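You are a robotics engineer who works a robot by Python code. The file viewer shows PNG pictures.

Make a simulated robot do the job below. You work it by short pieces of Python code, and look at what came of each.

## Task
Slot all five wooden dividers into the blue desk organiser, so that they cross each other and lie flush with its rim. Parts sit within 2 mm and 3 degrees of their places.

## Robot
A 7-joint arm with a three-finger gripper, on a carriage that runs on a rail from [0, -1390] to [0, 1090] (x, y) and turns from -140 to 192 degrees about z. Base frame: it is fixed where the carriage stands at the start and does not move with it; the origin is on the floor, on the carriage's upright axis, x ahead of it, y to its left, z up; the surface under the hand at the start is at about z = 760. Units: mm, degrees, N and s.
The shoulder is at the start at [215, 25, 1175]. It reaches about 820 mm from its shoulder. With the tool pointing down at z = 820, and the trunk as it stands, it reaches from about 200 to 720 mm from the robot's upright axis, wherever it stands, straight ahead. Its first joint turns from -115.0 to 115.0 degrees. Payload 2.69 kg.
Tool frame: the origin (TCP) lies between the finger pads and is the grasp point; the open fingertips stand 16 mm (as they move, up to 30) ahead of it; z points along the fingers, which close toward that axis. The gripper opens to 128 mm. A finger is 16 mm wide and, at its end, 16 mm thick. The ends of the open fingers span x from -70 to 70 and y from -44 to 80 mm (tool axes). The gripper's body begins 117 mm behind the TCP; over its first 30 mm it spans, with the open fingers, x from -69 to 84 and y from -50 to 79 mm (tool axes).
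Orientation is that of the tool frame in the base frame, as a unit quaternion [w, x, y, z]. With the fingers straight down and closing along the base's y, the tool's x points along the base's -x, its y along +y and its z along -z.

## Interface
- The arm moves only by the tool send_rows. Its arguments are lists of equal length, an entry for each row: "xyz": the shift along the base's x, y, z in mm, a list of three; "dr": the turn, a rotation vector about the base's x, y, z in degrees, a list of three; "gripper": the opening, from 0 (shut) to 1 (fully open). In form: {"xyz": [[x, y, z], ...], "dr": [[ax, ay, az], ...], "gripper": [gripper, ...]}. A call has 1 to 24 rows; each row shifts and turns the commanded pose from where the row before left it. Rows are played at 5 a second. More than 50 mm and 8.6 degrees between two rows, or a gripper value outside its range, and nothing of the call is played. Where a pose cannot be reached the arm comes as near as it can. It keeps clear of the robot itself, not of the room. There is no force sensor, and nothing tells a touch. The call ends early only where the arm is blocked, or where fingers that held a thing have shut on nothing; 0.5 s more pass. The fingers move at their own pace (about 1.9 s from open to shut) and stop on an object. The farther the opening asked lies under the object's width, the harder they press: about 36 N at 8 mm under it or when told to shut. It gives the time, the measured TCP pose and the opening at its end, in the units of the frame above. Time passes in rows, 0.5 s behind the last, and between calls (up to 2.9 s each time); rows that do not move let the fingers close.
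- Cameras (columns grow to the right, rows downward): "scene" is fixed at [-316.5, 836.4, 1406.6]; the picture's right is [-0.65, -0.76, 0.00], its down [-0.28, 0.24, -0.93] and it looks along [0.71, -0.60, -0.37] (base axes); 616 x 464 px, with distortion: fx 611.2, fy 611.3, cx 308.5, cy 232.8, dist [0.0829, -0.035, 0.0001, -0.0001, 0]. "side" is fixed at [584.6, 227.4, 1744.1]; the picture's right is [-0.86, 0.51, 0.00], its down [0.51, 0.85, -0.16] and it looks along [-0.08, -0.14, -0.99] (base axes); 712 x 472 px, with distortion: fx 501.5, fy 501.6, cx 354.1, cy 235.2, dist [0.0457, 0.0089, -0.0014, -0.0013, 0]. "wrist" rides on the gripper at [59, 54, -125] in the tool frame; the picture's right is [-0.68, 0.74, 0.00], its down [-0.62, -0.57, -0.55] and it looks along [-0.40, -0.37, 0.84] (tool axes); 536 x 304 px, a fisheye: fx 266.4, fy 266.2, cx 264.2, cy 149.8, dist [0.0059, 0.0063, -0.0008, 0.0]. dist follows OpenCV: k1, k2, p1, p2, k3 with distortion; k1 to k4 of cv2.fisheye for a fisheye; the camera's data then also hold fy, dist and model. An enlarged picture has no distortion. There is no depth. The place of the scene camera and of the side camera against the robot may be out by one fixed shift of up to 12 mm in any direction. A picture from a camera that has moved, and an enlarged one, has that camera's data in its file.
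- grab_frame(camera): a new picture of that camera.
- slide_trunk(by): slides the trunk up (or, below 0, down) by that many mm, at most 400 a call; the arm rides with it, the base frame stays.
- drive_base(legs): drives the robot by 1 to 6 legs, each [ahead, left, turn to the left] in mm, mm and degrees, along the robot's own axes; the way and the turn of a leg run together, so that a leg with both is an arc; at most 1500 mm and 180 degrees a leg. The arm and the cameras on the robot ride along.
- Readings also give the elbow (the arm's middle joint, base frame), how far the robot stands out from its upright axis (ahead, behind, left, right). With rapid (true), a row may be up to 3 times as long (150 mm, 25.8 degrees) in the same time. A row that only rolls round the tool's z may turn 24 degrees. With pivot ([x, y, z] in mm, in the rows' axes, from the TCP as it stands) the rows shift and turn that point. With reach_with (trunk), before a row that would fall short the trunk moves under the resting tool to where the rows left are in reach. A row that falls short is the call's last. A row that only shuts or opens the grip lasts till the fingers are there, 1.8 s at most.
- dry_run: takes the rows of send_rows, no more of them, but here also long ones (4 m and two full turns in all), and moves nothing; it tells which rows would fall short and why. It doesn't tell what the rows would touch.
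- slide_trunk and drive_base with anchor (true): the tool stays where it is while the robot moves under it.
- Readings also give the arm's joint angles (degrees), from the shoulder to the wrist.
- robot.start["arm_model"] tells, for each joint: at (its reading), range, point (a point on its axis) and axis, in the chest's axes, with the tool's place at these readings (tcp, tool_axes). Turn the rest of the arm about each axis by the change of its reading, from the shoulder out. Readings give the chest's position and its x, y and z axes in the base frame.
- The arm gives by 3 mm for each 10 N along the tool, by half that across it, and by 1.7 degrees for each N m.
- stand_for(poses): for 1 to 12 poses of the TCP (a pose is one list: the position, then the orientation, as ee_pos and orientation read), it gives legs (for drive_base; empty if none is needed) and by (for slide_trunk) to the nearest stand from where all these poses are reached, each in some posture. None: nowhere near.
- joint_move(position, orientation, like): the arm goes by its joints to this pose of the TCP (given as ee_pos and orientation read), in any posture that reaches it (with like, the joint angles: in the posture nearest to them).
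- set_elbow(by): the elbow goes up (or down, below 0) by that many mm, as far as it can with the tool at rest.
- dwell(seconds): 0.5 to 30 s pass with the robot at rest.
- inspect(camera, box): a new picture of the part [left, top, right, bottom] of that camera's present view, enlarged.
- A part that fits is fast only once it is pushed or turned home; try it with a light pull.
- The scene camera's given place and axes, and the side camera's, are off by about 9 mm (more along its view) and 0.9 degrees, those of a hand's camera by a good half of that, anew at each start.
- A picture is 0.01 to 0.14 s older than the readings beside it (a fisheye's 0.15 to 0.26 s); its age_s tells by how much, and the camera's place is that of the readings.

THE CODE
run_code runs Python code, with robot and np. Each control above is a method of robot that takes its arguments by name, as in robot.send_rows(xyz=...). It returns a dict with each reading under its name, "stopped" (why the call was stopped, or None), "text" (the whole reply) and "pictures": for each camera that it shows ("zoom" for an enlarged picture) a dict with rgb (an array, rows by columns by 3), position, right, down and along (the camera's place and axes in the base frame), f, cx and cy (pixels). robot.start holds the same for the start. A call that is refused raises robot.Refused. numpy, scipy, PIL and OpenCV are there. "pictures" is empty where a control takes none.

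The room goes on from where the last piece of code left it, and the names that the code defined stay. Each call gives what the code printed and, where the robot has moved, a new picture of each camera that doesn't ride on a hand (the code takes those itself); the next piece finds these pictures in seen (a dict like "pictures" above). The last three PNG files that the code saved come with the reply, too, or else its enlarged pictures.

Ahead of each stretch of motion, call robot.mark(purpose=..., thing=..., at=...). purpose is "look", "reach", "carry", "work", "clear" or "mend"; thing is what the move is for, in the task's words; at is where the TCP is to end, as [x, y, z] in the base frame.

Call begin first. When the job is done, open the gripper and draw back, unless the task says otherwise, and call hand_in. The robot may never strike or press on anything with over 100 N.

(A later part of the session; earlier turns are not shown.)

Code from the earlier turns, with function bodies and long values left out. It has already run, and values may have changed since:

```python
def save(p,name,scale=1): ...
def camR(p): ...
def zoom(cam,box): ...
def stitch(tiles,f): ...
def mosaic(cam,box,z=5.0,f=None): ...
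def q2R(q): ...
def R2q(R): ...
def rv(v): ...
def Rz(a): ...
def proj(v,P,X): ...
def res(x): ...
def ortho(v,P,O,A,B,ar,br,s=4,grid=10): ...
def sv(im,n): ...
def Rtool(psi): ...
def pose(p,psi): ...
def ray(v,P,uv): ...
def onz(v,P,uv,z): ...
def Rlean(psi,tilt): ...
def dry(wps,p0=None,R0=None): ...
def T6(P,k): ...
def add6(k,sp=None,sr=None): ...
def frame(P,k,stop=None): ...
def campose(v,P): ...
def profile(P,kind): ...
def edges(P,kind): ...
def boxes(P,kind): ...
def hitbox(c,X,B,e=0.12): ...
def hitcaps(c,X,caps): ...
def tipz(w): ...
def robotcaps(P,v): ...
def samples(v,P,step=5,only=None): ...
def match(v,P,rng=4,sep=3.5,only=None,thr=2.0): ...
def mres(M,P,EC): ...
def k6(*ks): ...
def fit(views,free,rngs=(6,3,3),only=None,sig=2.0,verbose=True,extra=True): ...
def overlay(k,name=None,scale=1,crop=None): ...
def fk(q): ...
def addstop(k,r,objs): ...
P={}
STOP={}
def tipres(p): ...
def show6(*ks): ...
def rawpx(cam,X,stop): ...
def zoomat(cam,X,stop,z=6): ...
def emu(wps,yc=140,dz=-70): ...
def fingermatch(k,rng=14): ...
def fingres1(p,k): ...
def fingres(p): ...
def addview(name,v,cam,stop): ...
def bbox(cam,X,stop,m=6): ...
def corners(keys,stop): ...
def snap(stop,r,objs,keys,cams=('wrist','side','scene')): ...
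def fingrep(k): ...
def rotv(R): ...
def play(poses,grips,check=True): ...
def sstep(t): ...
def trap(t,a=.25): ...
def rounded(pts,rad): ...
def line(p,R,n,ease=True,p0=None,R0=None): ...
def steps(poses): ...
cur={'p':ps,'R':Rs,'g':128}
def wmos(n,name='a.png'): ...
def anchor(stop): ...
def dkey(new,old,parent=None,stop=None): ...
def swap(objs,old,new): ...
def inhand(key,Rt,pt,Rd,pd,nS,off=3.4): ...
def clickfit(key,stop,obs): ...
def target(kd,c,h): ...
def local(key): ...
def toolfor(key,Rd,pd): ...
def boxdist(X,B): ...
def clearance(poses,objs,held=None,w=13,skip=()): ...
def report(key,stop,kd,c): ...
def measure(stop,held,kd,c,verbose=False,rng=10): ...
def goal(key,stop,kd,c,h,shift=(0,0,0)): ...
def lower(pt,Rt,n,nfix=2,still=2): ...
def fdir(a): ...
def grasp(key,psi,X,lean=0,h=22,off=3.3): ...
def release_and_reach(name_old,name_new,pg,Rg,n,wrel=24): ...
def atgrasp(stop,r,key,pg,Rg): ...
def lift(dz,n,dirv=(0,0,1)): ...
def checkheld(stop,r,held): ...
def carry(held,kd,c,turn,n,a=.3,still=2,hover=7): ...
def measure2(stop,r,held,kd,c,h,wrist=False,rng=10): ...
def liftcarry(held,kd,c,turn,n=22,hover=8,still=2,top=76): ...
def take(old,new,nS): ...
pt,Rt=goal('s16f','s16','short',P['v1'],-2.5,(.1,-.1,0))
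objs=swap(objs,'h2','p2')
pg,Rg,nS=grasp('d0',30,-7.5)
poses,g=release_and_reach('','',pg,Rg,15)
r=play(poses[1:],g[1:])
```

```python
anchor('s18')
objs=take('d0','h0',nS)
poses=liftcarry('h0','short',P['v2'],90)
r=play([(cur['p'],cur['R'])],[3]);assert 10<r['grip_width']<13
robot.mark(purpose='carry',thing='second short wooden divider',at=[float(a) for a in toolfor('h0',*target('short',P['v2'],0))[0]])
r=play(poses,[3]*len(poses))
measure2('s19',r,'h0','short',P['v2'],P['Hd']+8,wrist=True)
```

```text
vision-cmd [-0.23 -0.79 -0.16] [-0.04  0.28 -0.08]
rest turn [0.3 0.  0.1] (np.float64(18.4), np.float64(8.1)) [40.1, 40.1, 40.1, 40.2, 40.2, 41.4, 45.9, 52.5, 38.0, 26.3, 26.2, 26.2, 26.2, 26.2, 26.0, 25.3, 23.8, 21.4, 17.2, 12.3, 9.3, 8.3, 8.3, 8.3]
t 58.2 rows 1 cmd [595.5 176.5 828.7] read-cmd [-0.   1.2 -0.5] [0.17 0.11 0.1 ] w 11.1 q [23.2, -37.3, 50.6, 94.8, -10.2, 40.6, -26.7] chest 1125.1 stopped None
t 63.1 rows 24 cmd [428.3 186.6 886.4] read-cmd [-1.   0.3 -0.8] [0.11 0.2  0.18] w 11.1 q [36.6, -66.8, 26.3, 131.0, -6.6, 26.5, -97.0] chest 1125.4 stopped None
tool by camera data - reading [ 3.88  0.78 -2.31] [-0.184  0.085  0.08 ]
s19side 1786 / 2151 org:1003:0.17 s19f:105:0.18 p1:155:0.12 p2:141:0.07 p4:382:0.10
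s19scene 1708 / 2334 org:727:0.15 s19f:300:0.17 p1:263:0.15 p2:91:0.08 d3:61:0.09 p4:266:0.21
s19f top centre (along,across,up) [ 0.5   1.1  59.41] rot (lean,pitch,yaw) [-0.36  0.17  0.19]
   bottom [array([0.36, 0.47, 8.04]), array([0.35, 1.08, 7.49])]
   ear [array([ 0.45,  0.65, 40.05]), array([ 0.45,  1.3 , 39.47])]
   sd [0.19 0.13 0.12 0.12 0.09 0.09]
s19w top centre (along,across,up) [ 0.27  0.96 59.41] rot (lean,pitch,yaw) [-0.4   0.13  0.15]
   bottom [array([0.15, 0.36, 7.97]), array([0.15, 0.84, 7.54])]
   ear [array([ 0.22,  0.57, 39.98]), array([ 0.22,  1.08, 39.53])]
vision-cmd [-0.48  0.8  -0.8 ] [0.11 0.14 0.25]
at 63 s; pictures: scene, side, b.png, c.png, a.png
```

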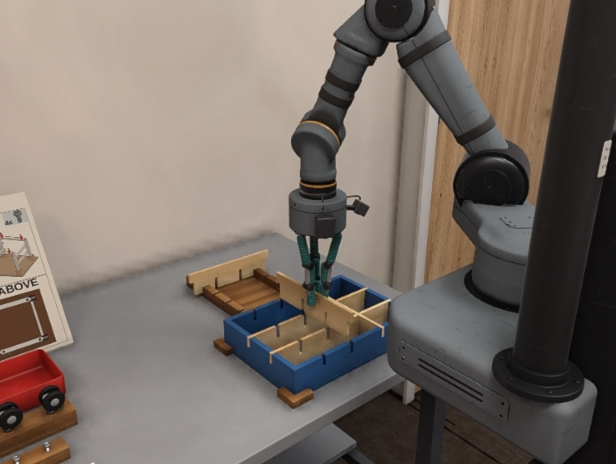

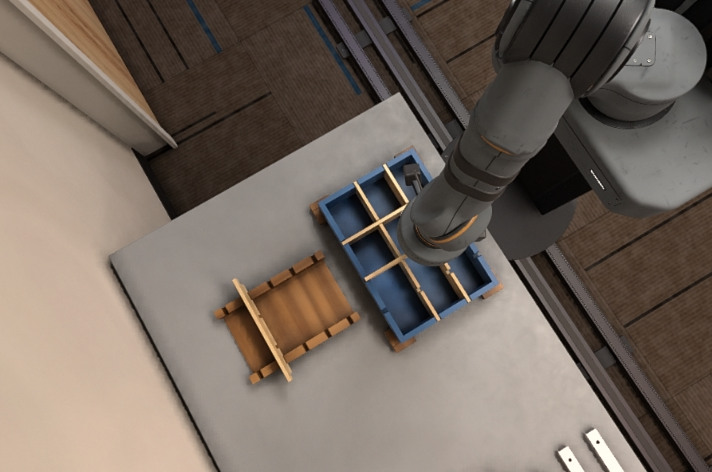

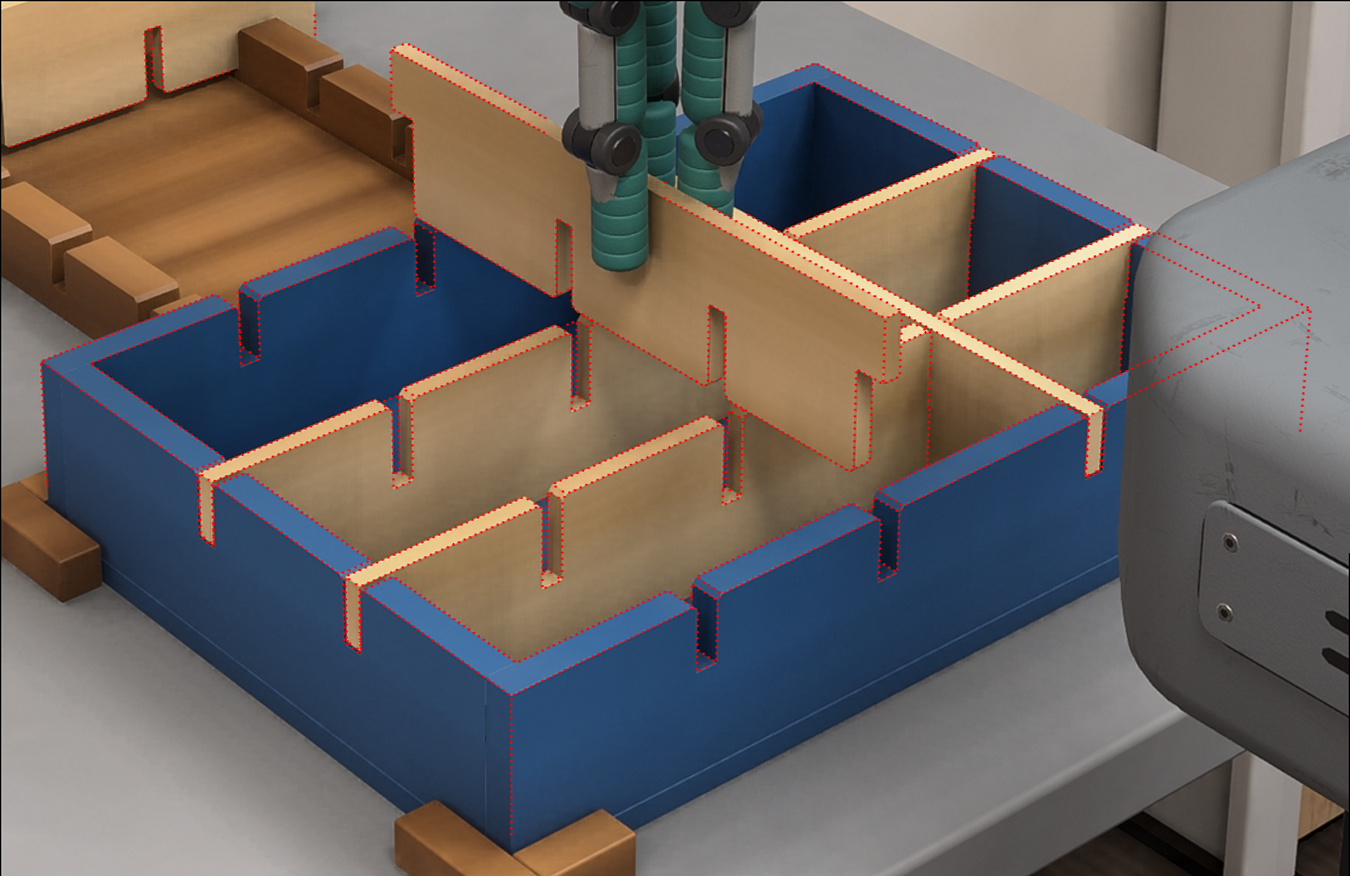

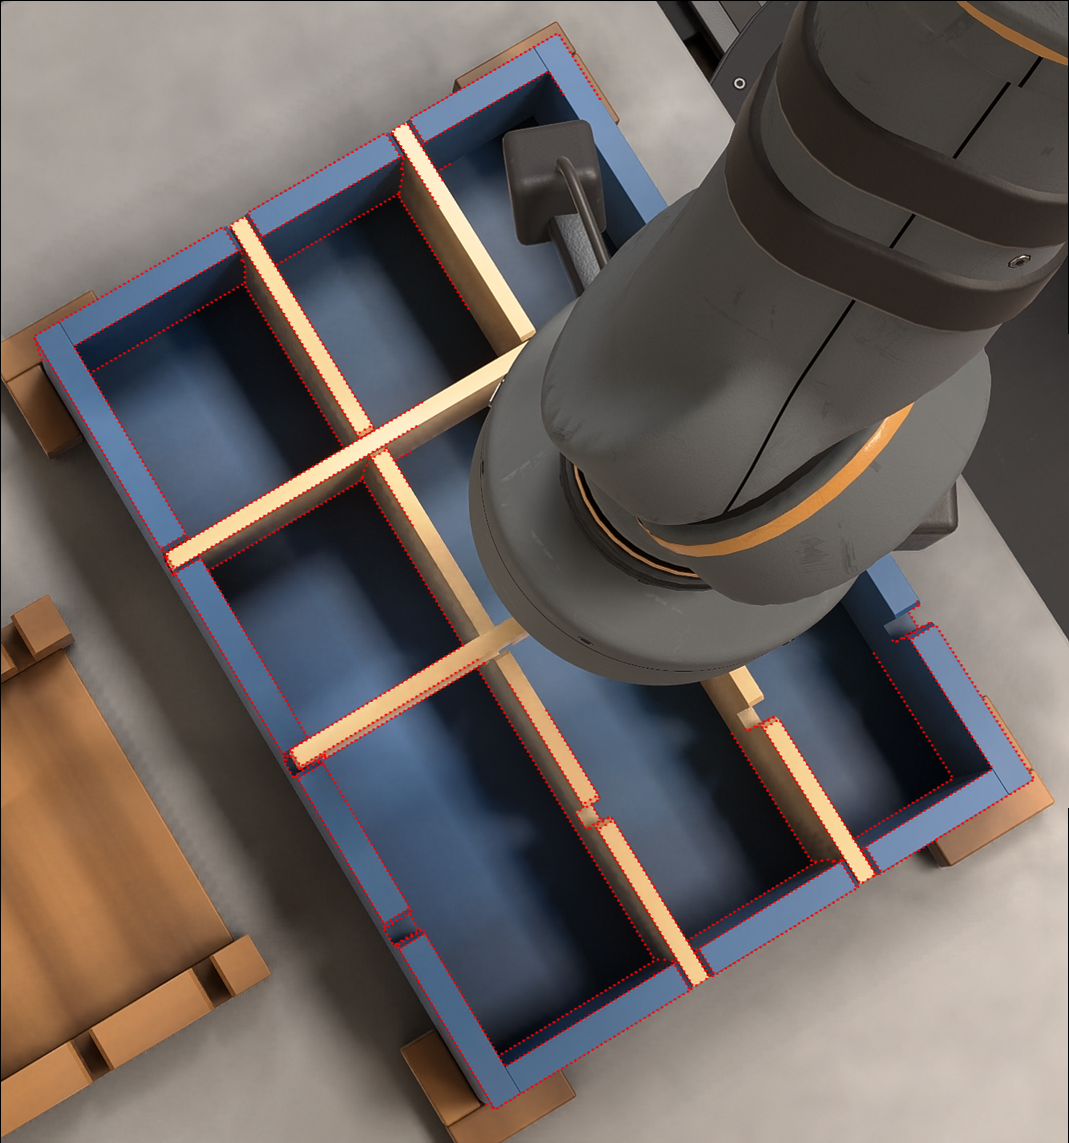

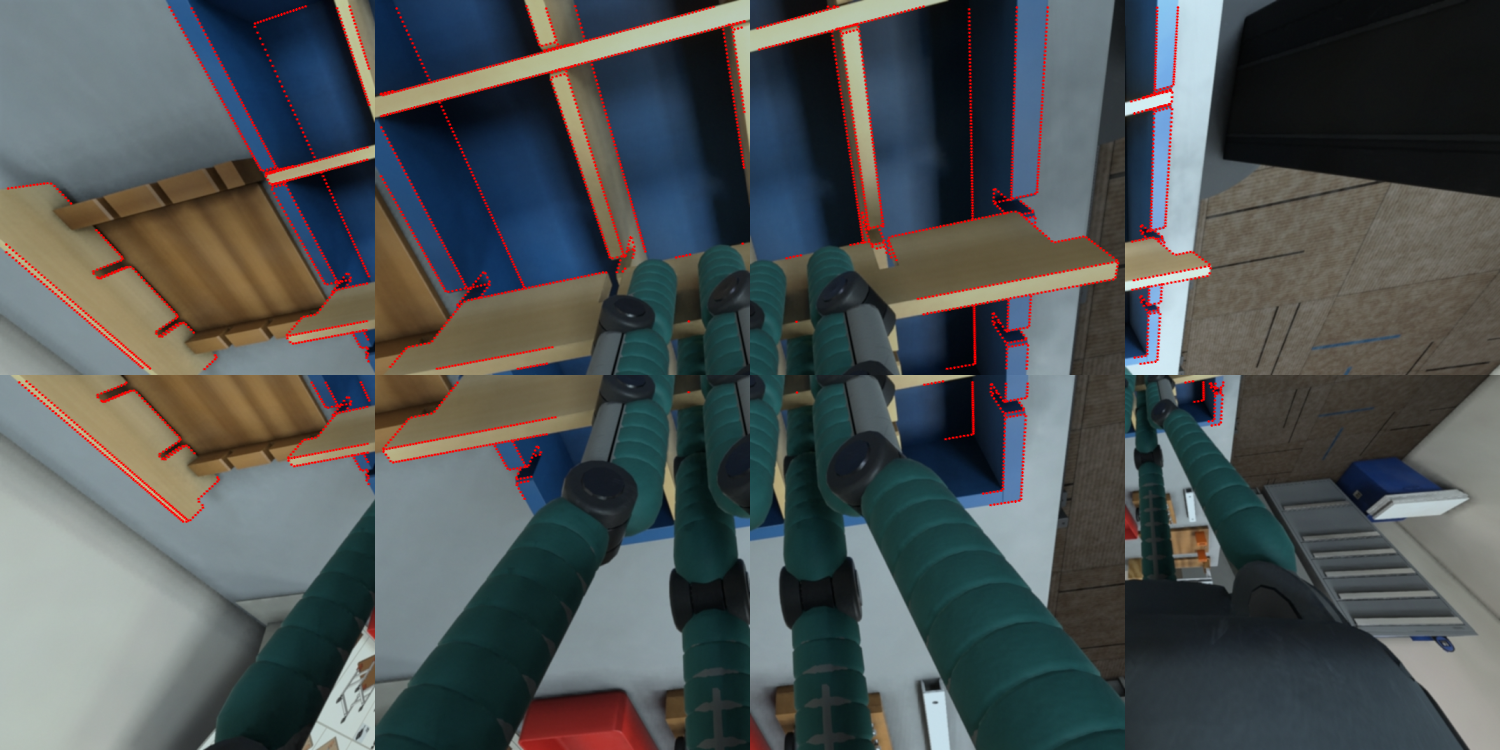

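```python
def aligned(key,kd,c,tol=1.1):
    R,p=frame(P,key);Rd,pd=target(kd,c,0);a=P['Ls']/2-5
    e=np.array([Rd.T@(R@[s*a,0,-P['eh']]+p-pd)-[s*a,0,0] for s in(-1,1)])
    return np.abs(e[:,:2]).max()<tol and abs(e[0,2]-e[1,2])<2 and e[:,2].max()<11
pt,Rt=goal('s19f','s19','short',P['v2'],29,(-.3,-.1,0))
poses=lower(pt,Rt,6)
r=play(poses,[3]*len(poses))
measure2('s20',r,'h0','short',P['v2'],29,rng=6)
assert aligned('s20f','short',P['v2'])
pt,Rt=goal('s20f','s20','short',P['v2'],-2.5,(0,0,0))
robot.mark(purpose='work',thing='second short wooden divider, pressed into the organiser',at=[float(a) for a in pt])
poses=lower(pt,Rt,8,nfix=1,still=1)
r=play(poses,[3]*len(poses))
measure2('s21',r,'h0','short',P['v2'],0,rng=6)
```

```text
t 64.8 rows 8 cmd [427.4 185.4 855.9] read-cmd [-0.1  0.6 -0. ] [-0.14  0.31  0.37] w 11.1 q [37.8, -67.7, 32.1, 131.7, -3.3, 18.7, -96.4] chest 1125.4 stopped None
s20side 1759 / 2131 org:1040:0.18 s20f:99:0.12 p1:141:0.12 p2:138:0.07 p4:341:0.11
s20scene 1635 / 2245 org:715:0.15 s20f:230:0.08 p1:276:0.15 p2:107:0.05 d3:54:0.09 p4:253:0.21
s20f top centre (along,across,up) [-0.55 -0.23 29.72] rot (lean,pitch,yaw) [0.06 0.24 0.1 ]
   bottom [array([ -0.77,  -0.33, -21.53]), array([-7.700e-01, -1.000e-02, -2.233e+01])]
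   ear [array([-0.63, -0.38, 10.49]), array([-0.64, -0.04,  9.65])]
   sd [0.22 0.15 0.14 0.13 0.1  0.1 ]
t 66.7 rows 9 cmd [427.9 185.7 823.7] read-cmd [-0.6  0.6  2.2] [ 0.27 -0.44  0.05] w 11.1 q [38.8, -69.2, 38.2, 132.0, -2.1, 10.2, -92.5] chest 1125.5 stopped None
s21side 1796 / 2156 org:1069:0.17 s21f:104:0.09 p1:146:0.28 p2:142:0.83 p4:335:0.30
s21scene 1575 / 2127 org:723:0.16 s21f:154:0.06 p1:315:0.21 p2:105:0.55 d3:53:0.09 p4:225:0.31
s21f top centre (along,across,up) [ 0.36 -0.28 -0.13] rot (lean,pitch,yaw) [ 0.25 -0.04 -0.09]
   bottom [array([  0.39,   0.09, -51.85]), array([  0.39,  -0.21, -51.73])]
   ear [array([  0.37,  -0.04, -19.85]), array([  0.37,  -0.35, -19.72])]
   sd [0.31 0.21 0.2  0.16 0.15 0.16]
at 67 s; pictures: scene, side, b.png, c.png
```

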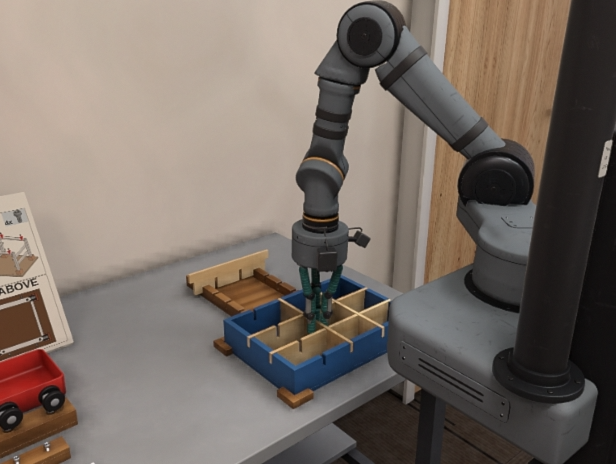

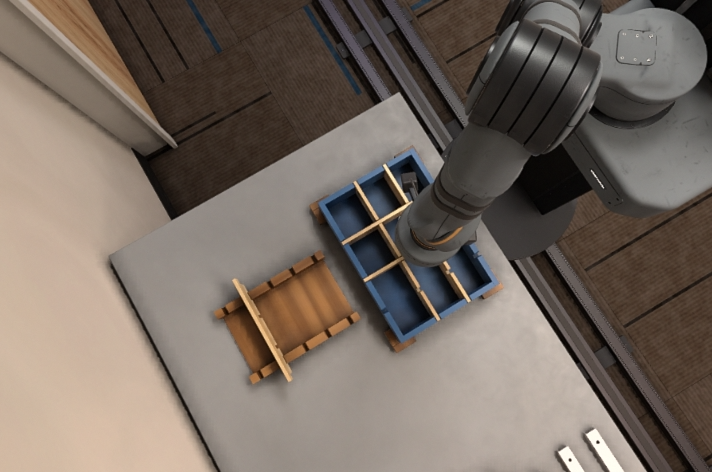

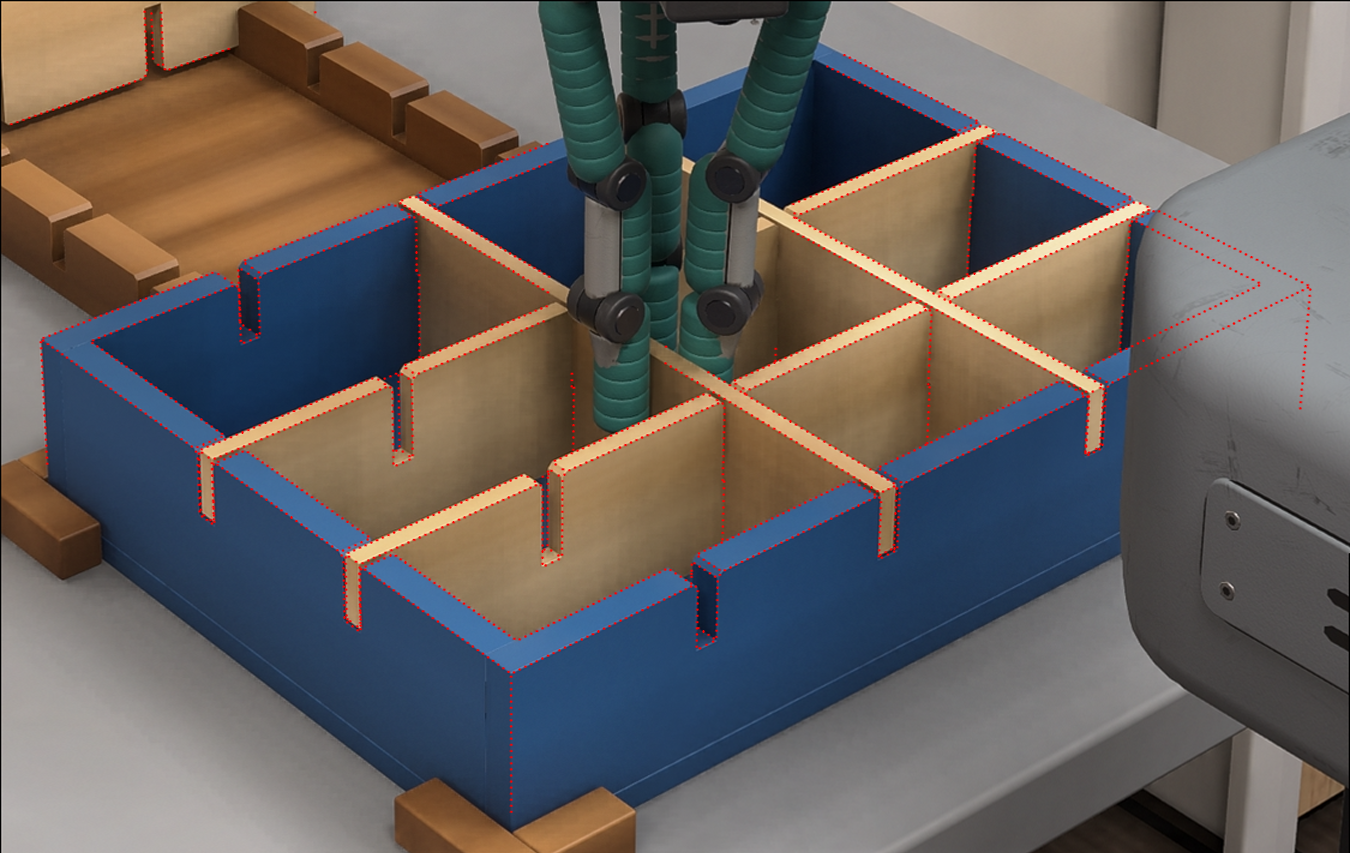

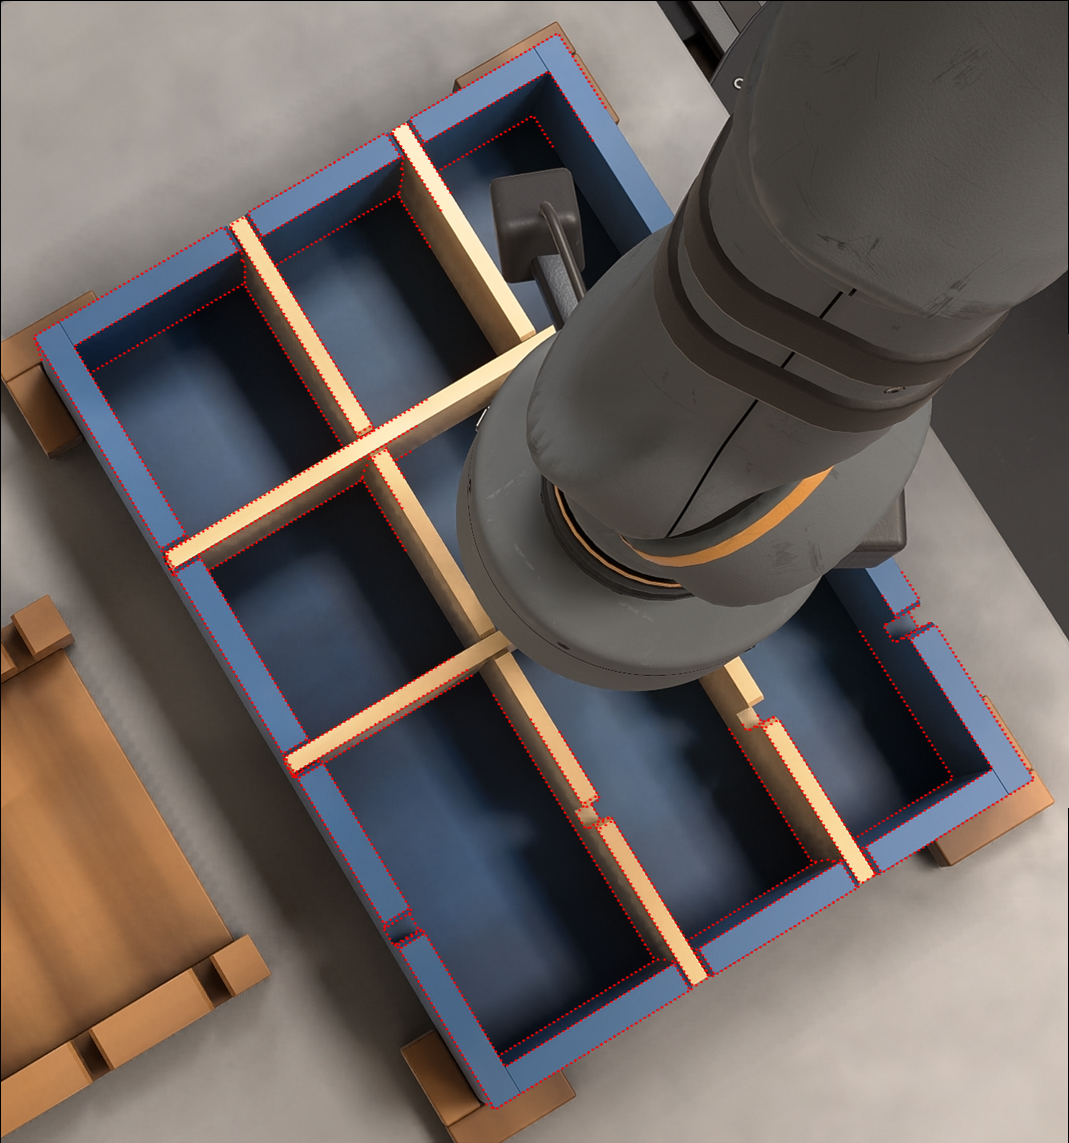

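```python
fit(STOP['s21']['views'],k6('p4','p1','p2'),rngs=(4,3),extra=False,verbose=False)
dkey('p0','s21f');objs=swap(objs,'h0','p0')
pg,Rg,nS=grasp('d3',30,-7.5,lean=2);print(pg,Rg@nS,pg-280*Rg[:,2])
poses,g=release_and_reach('','',pg,Rg,23)
assert min(clearance(poses,objs,None,g))>1.5 and steps(poses)[1]<=8.6
robot.mark(purpose='clear',thing='second short wooden divider',at=[float(a) for a in cur['p']])
play(poses[:1],g[:1])
robot.mark(purpose='reach',thing='third short wooden divider',at=[float(a) for a in pg])
r=play(poses[1:],g[1:])
atgrasp('s22',r,'d3',pg,Rg)
```

```text
[738.0955825  177.2472654  828.66243345] [ 9.99390827e-01 -2.14607521e-16  3.48994967e-02] [ 728.32372343  177.2472654  1108.49186501]
(np.float64(29.4), np.float64(7.3)) [2.9, 2.9, 2.9, 2.9, 2.9, 3.2, 17.5, 29.7, 34.9, 35.7, 36.2, 36.5, 36.9, 49.9, 63.0, 44.3, 37.8, 30.7, 18.4, 8.3, 7.8, 7.5, 7.4, 7.3, 7.3]
t 67.5 rows 1 cmd [427.9 185.7 823.7] read-cmd [ 0.2 -0.8 -1.9] [0.26 0.23 0.21] w 23.8 q [38.7, -68.8, 39.0, 131.2, -0.6, 10.9, -94.6] chest 1125.4 stopped None
t 72.5 rows 24 cmd [738.1 177.2 828.7] read-cmd [-0.2  0.4  0.4] [-0.08  0.08  0.27] w 41.4 q [4.7, -10.5, 74.4, 38.9, -21.7, 76.4, -45.9] chest 1125.4 stopped None
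tool by camera data - reading [-0.32 -1.34 -2.6 ] [ 0.078 -0.083 -0.129]
vision-plan [-0.56  0.4   0.82] [-0.07 -0.    0.19]
s22scene [(0, -1, 0.0), (0, 1, -0.2), (1, 1, 2.05), (2, -1, 0.2), (2, 1, -0.0)]
at 72 s; pictures: scene, side, a.png, b.png
```

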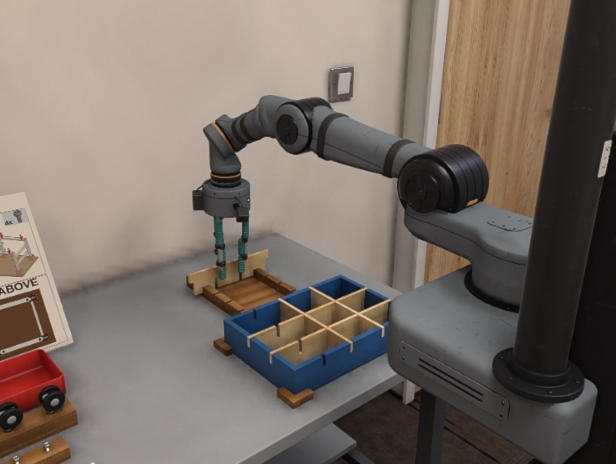

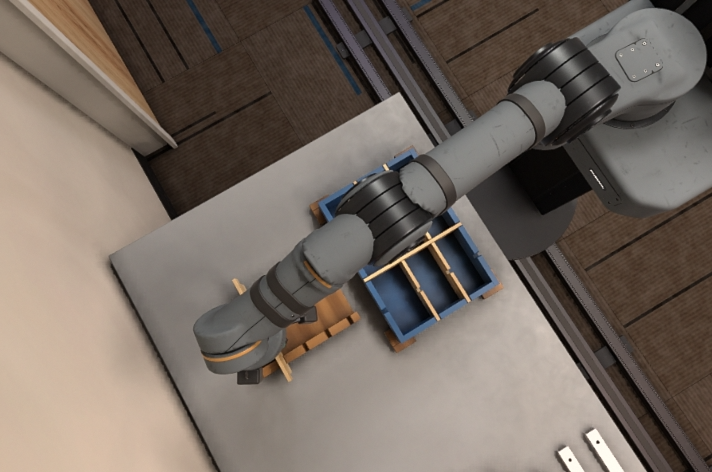

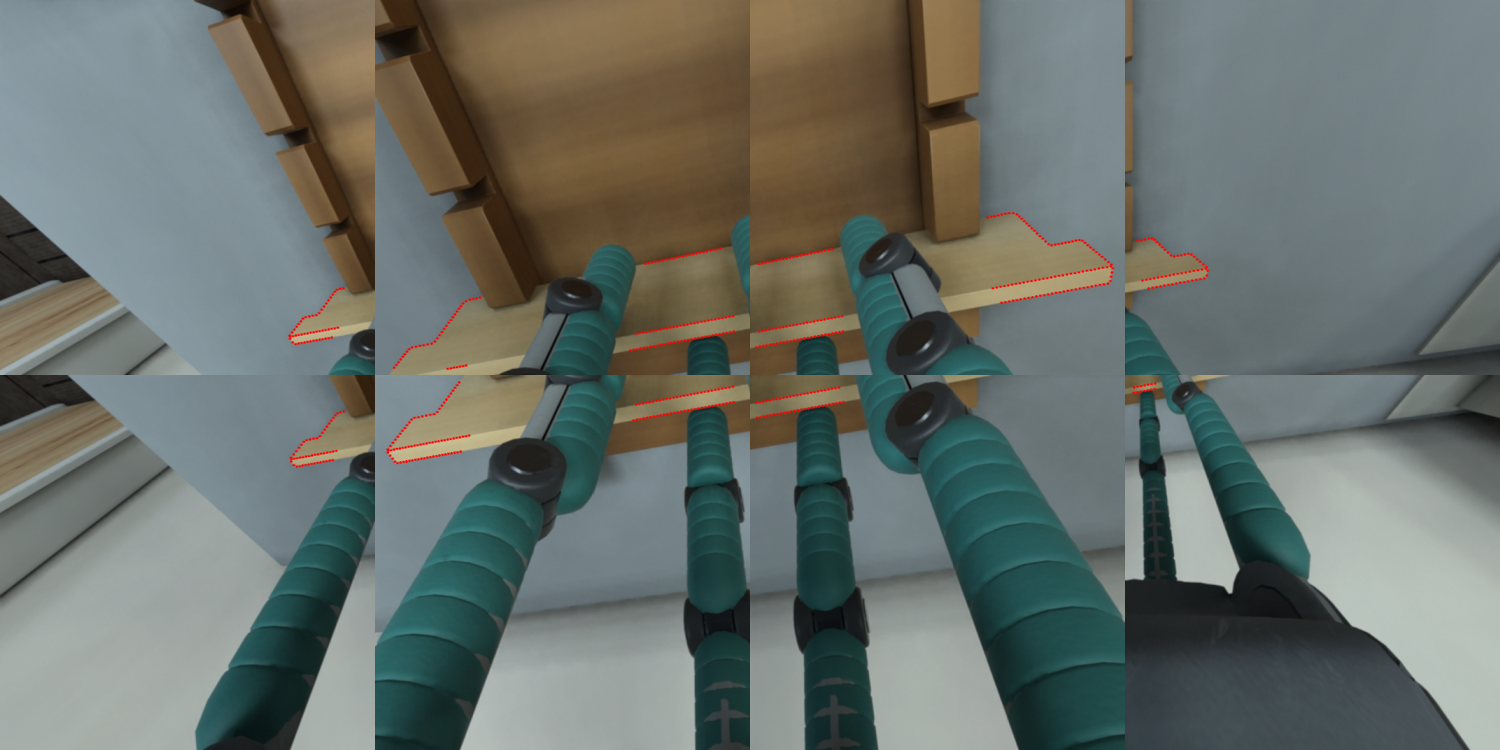

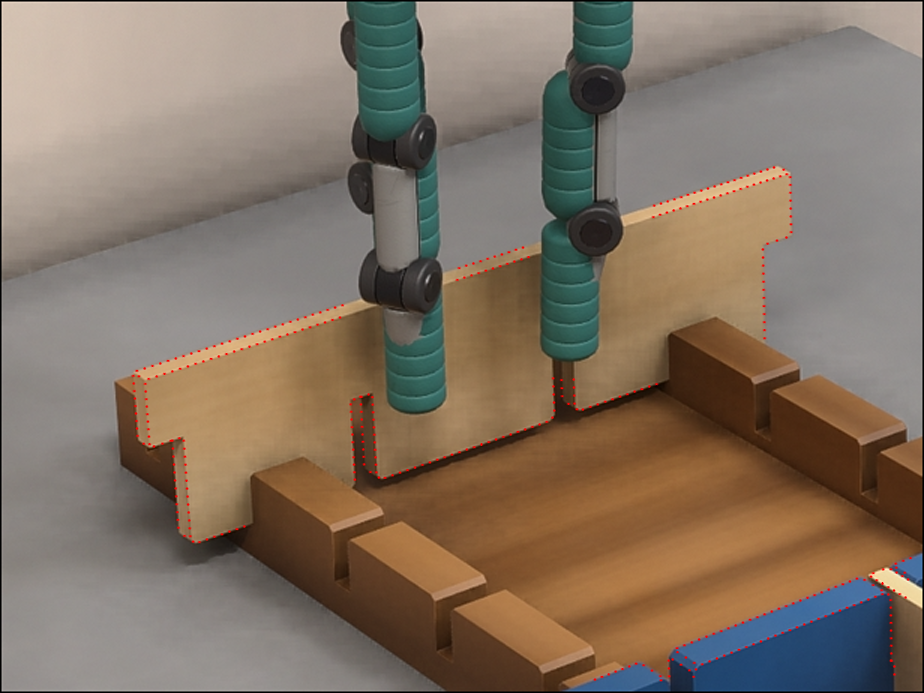

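```python
anchor('s22')
objs=take('d3','h3',nS)
poses=liftcarry('h3','short',P['v3'],90)
r=play([(cur['p'],cur['R'])],[3]);assert 10<r['grip_width']<13
robot.mark(purpose='carry',thing='third short wooden divider',at=[float(a) for a in toolfor('h3',*target('short',P['v3'],0))[0]])
r=play(poses,[3]*len(poses))
measure2('s23',r,'h3','short',P['v3'],P['Hd']+8,wrist=True)
```

```text
vision-cmd [-0.56  0.4   0.82] [-0.07 -0.    0.19]
rest turn [-2.   0.1 -0.2] (np.float64(29.7), np.float64(7.3)) [182.5, 182.5, 182.5, 182.5, 182.6, 183.3, 171.3, 148.5, 111.8, 74.0, 39.6, 25.0, 25.2, 24.9, 25.1, 25.3, 24.9, 23.6, 20.6, 14.9, 9.9, 8.2, 8.2, 8.2]
t 73.6 rows 1 cmd [737.5 177.6 829.5] read-cmd [ 0.6  0.1 -0.6] [ 0.02 -0.03  0.08] w 11.3 q [4.7, -10.5, 74.5, 38.9, -21.7, 76.4, -45.9] chest 1125.4 stopped None
t 78.5 rows 24 cmd [427.1 251.7 887.5] read-cmd [ 0.4 -0.6 -1.2] [-0.28  0.43  0.02] w 11.3 q [27.0, -65.9, 27.8, 127.8, -7.2, 28.9, -88.7] chest 1124.9 stopped None
tool by camera data - reading [ 1.96  1.72 -2.1 ] [ 0.093 -0.046 -0.057]
s23side 1945 / 2325 org:874:0.18 p0:145:0.82 p1:177:0.08 p2:279:0.09 s23f:108:0.16 p4:362:0.09
s23scene 1754 / 2371 org:699:0.16 p0:64:0.53 p1:263:0.14 p2:176:0.05 s23f:314:0.12 p4:238:0.19
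s23f top centre (along,across,up) [ 0.32  0.37 59.64] rot (lean,pitch,yaw) [-0.63  0.41 -0.13]
   bottom [array([-0.04,  0.03,  8.66]), array([-0.04, -0.42,  7.33])]
   ear [array([ 0.19,  0.39, 40.7 ]), array([ 0.18, -0.08, 39.29])]
   sd [0.18 0.12 0.12 0.11 0.08 0.08]
s23w top centre (along,across,up) [ 0.11 -0.2  60.2 ] rot (lean,pitch,yaw) [-0.41  0.36 -0.12]
   bottom [array([-0.21, -0.38,  9.14]), array([-0.22, -0.77,  7.95])]
   ear [array([-1.000e-02, -1.400e-01,  4.117e+01]), array([-2.000e-02, -5.500e-01,  3.992e+01])]
vision-cmd [-0.34 -0.41 -0.44] [0.14 0.33 0.01]
at 79 s; pictures: scene, side, b.png, c.png, a.png
```

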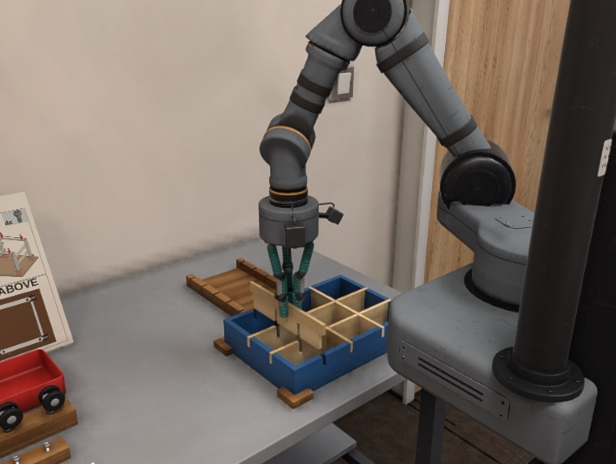

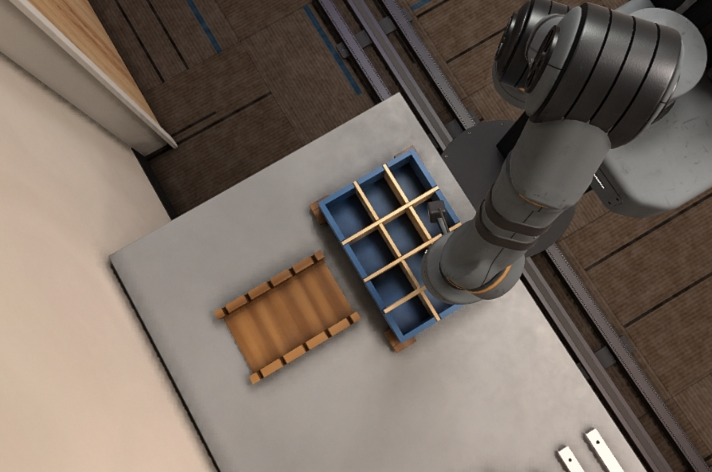

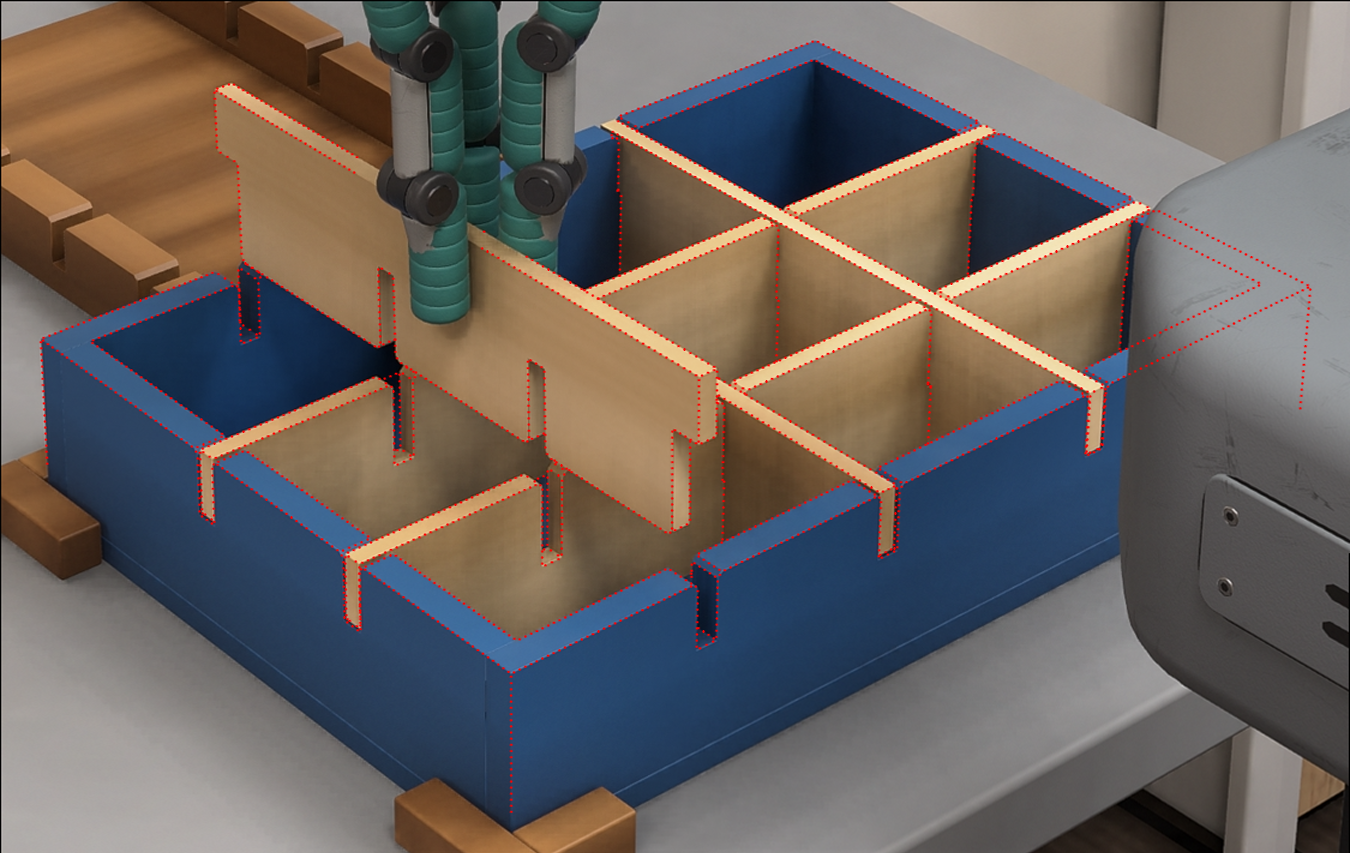

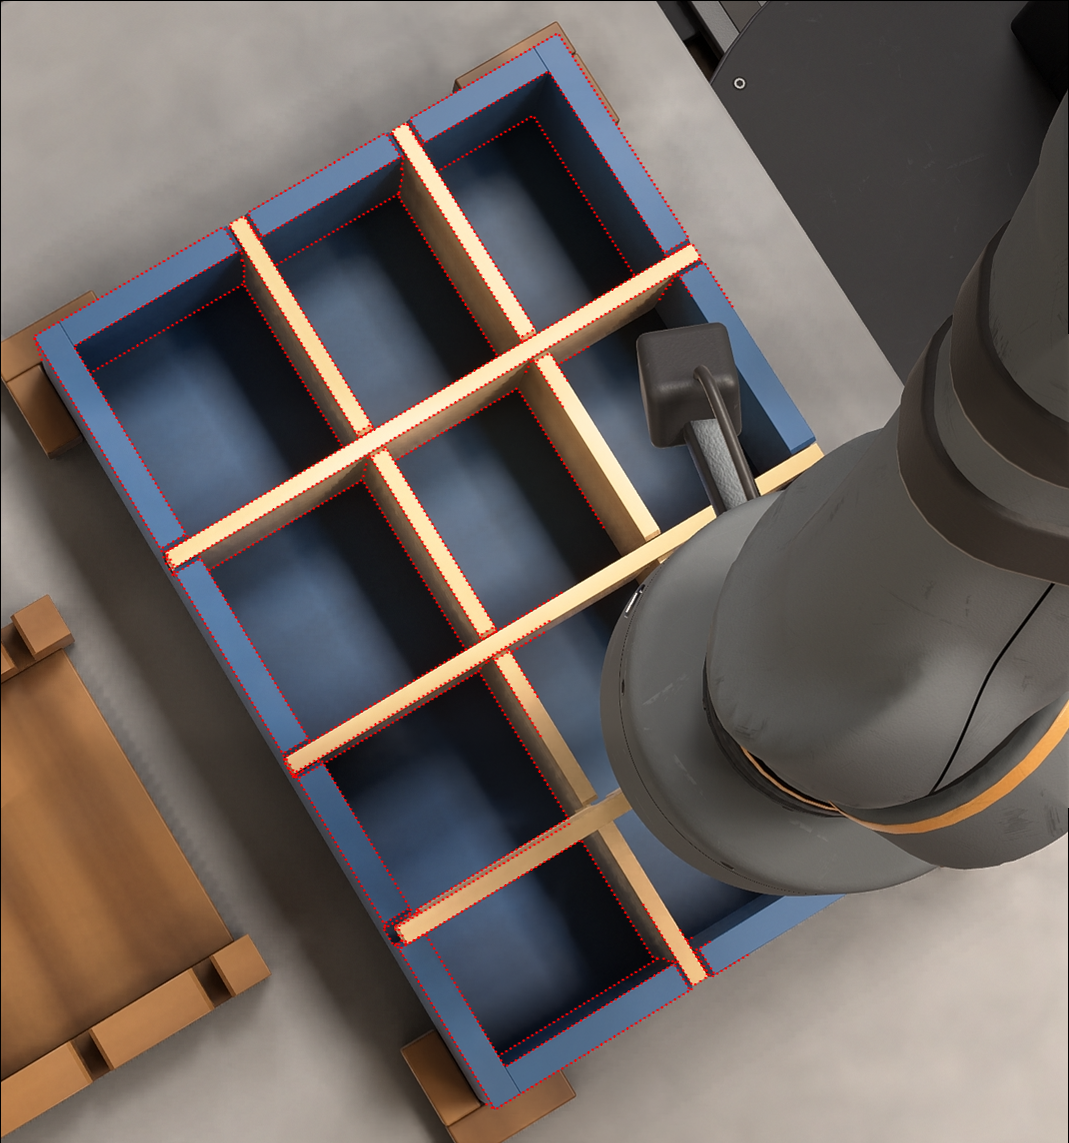

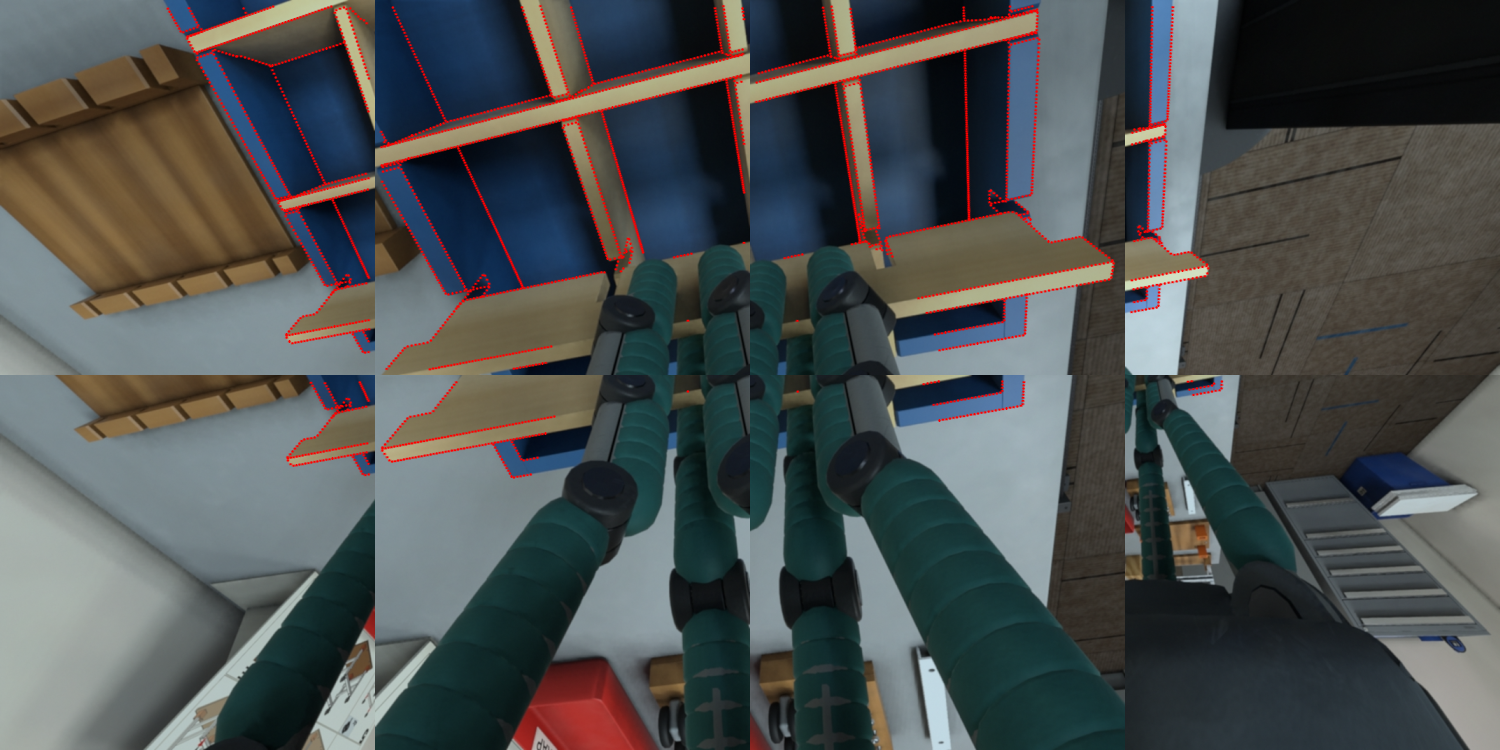

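```python
pt,Rt=goal('s23f','s23','short',P['v3'],29,(0,0,0))
poses=lower(pt,Rt,6)
r=play(poses,[3]*len(poses))
measure2('s24',r,'h3','short',P['v3'],29,rng=6)
assert aligned('s24f','short',P['v3'])
pt,Rt=goal('s24f','s24','short',P['v3'],-2.5,(0,0,0))
robot.mark(purpose='work',thing='third short wooden divider, pressed into the organiser',at=[float(a) for a in pt])
poses=lower(pt,Rt,8,nfix=1,still=1)
r=play(poses,[3]*len(poses))
measure2('s25',r,'h3','short',P['v3'],0,rng=6)
```

```text
t 80.2 rows 8 cmd [426.7 251.2 856.7] read-cmd [-0.5 -0.  -0.4] [-0.33  0.24 -0.11] w 11.3 q [28.3, -67.3, 33.3, 128.9, -4.5, 20.2, -86.7] chest 1124.9 stopped None
s24side 1873 / 2326 org:894:0.17 p0:141:0.81 p1:159:0.08 p2:292:0.13 s24f:39:0.07 p4:348:0.09
s24scene 1630 / 2261 org:683:0.15 p0:105:0.54 p1:252:0.13 p2:179:0.08 s24f:210:0.08 p4:201:0.18
s24f top centre (along,across,up) [-0.45  0.19 29.5 ] rot (lean,pitch,yaw) [ 0.04 -0.11 -0.2 ]
   bottom [array([ -0.35,   0.55, -22.33]), array([ -0.35,  -0.1 , -21.97])]
   ear [array([-0.41,  0.55,  9.66]), array([-0.41, -0.14, 10.04])]
   sd [0.38 0.19 0.19 0.21 0.13 0.12]
t 82.1 rows 9 cmd [427.2 251.  824.7] read-cmd [-1.   0.2  3.2] [-0.14  0.16  0.1 ] w 11.3 q [28.9, -67.8, 39.4, 127.9, -2.2, 14.2, -86.5] chest 1126.9 stopped None
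s25side 1845 / 2289 org:915:0.16 p0:135:0.80 p1:151:0.08 p2:292:0.15 s25f:38:0.06 p4:314:0.09
s25scene 1581 / 2110 org:660:0.16 p0:101:0.56 p1:289:0.16 p2:179:0.10 s25f:163:0.06 p4:189:0.16
s25f top centre (along,across,up) [ 0.58 -0.11 -0.15] rot (lean,pitch,yaw) [-0.02 -0.03  0.21]
   bottom [array([  0.61,  -0.48, -51.86]), array([  0.61,   0.23, -51.75])]
   ear [array([  0.59,  -0.48, -19.86]), array([  0.59,   0.26, -19.75])]
   sd [0.6  0.21 0.23 0.8  0.16 0.15]
at 82 s; pictures: scene, side, b.png, c.png
```

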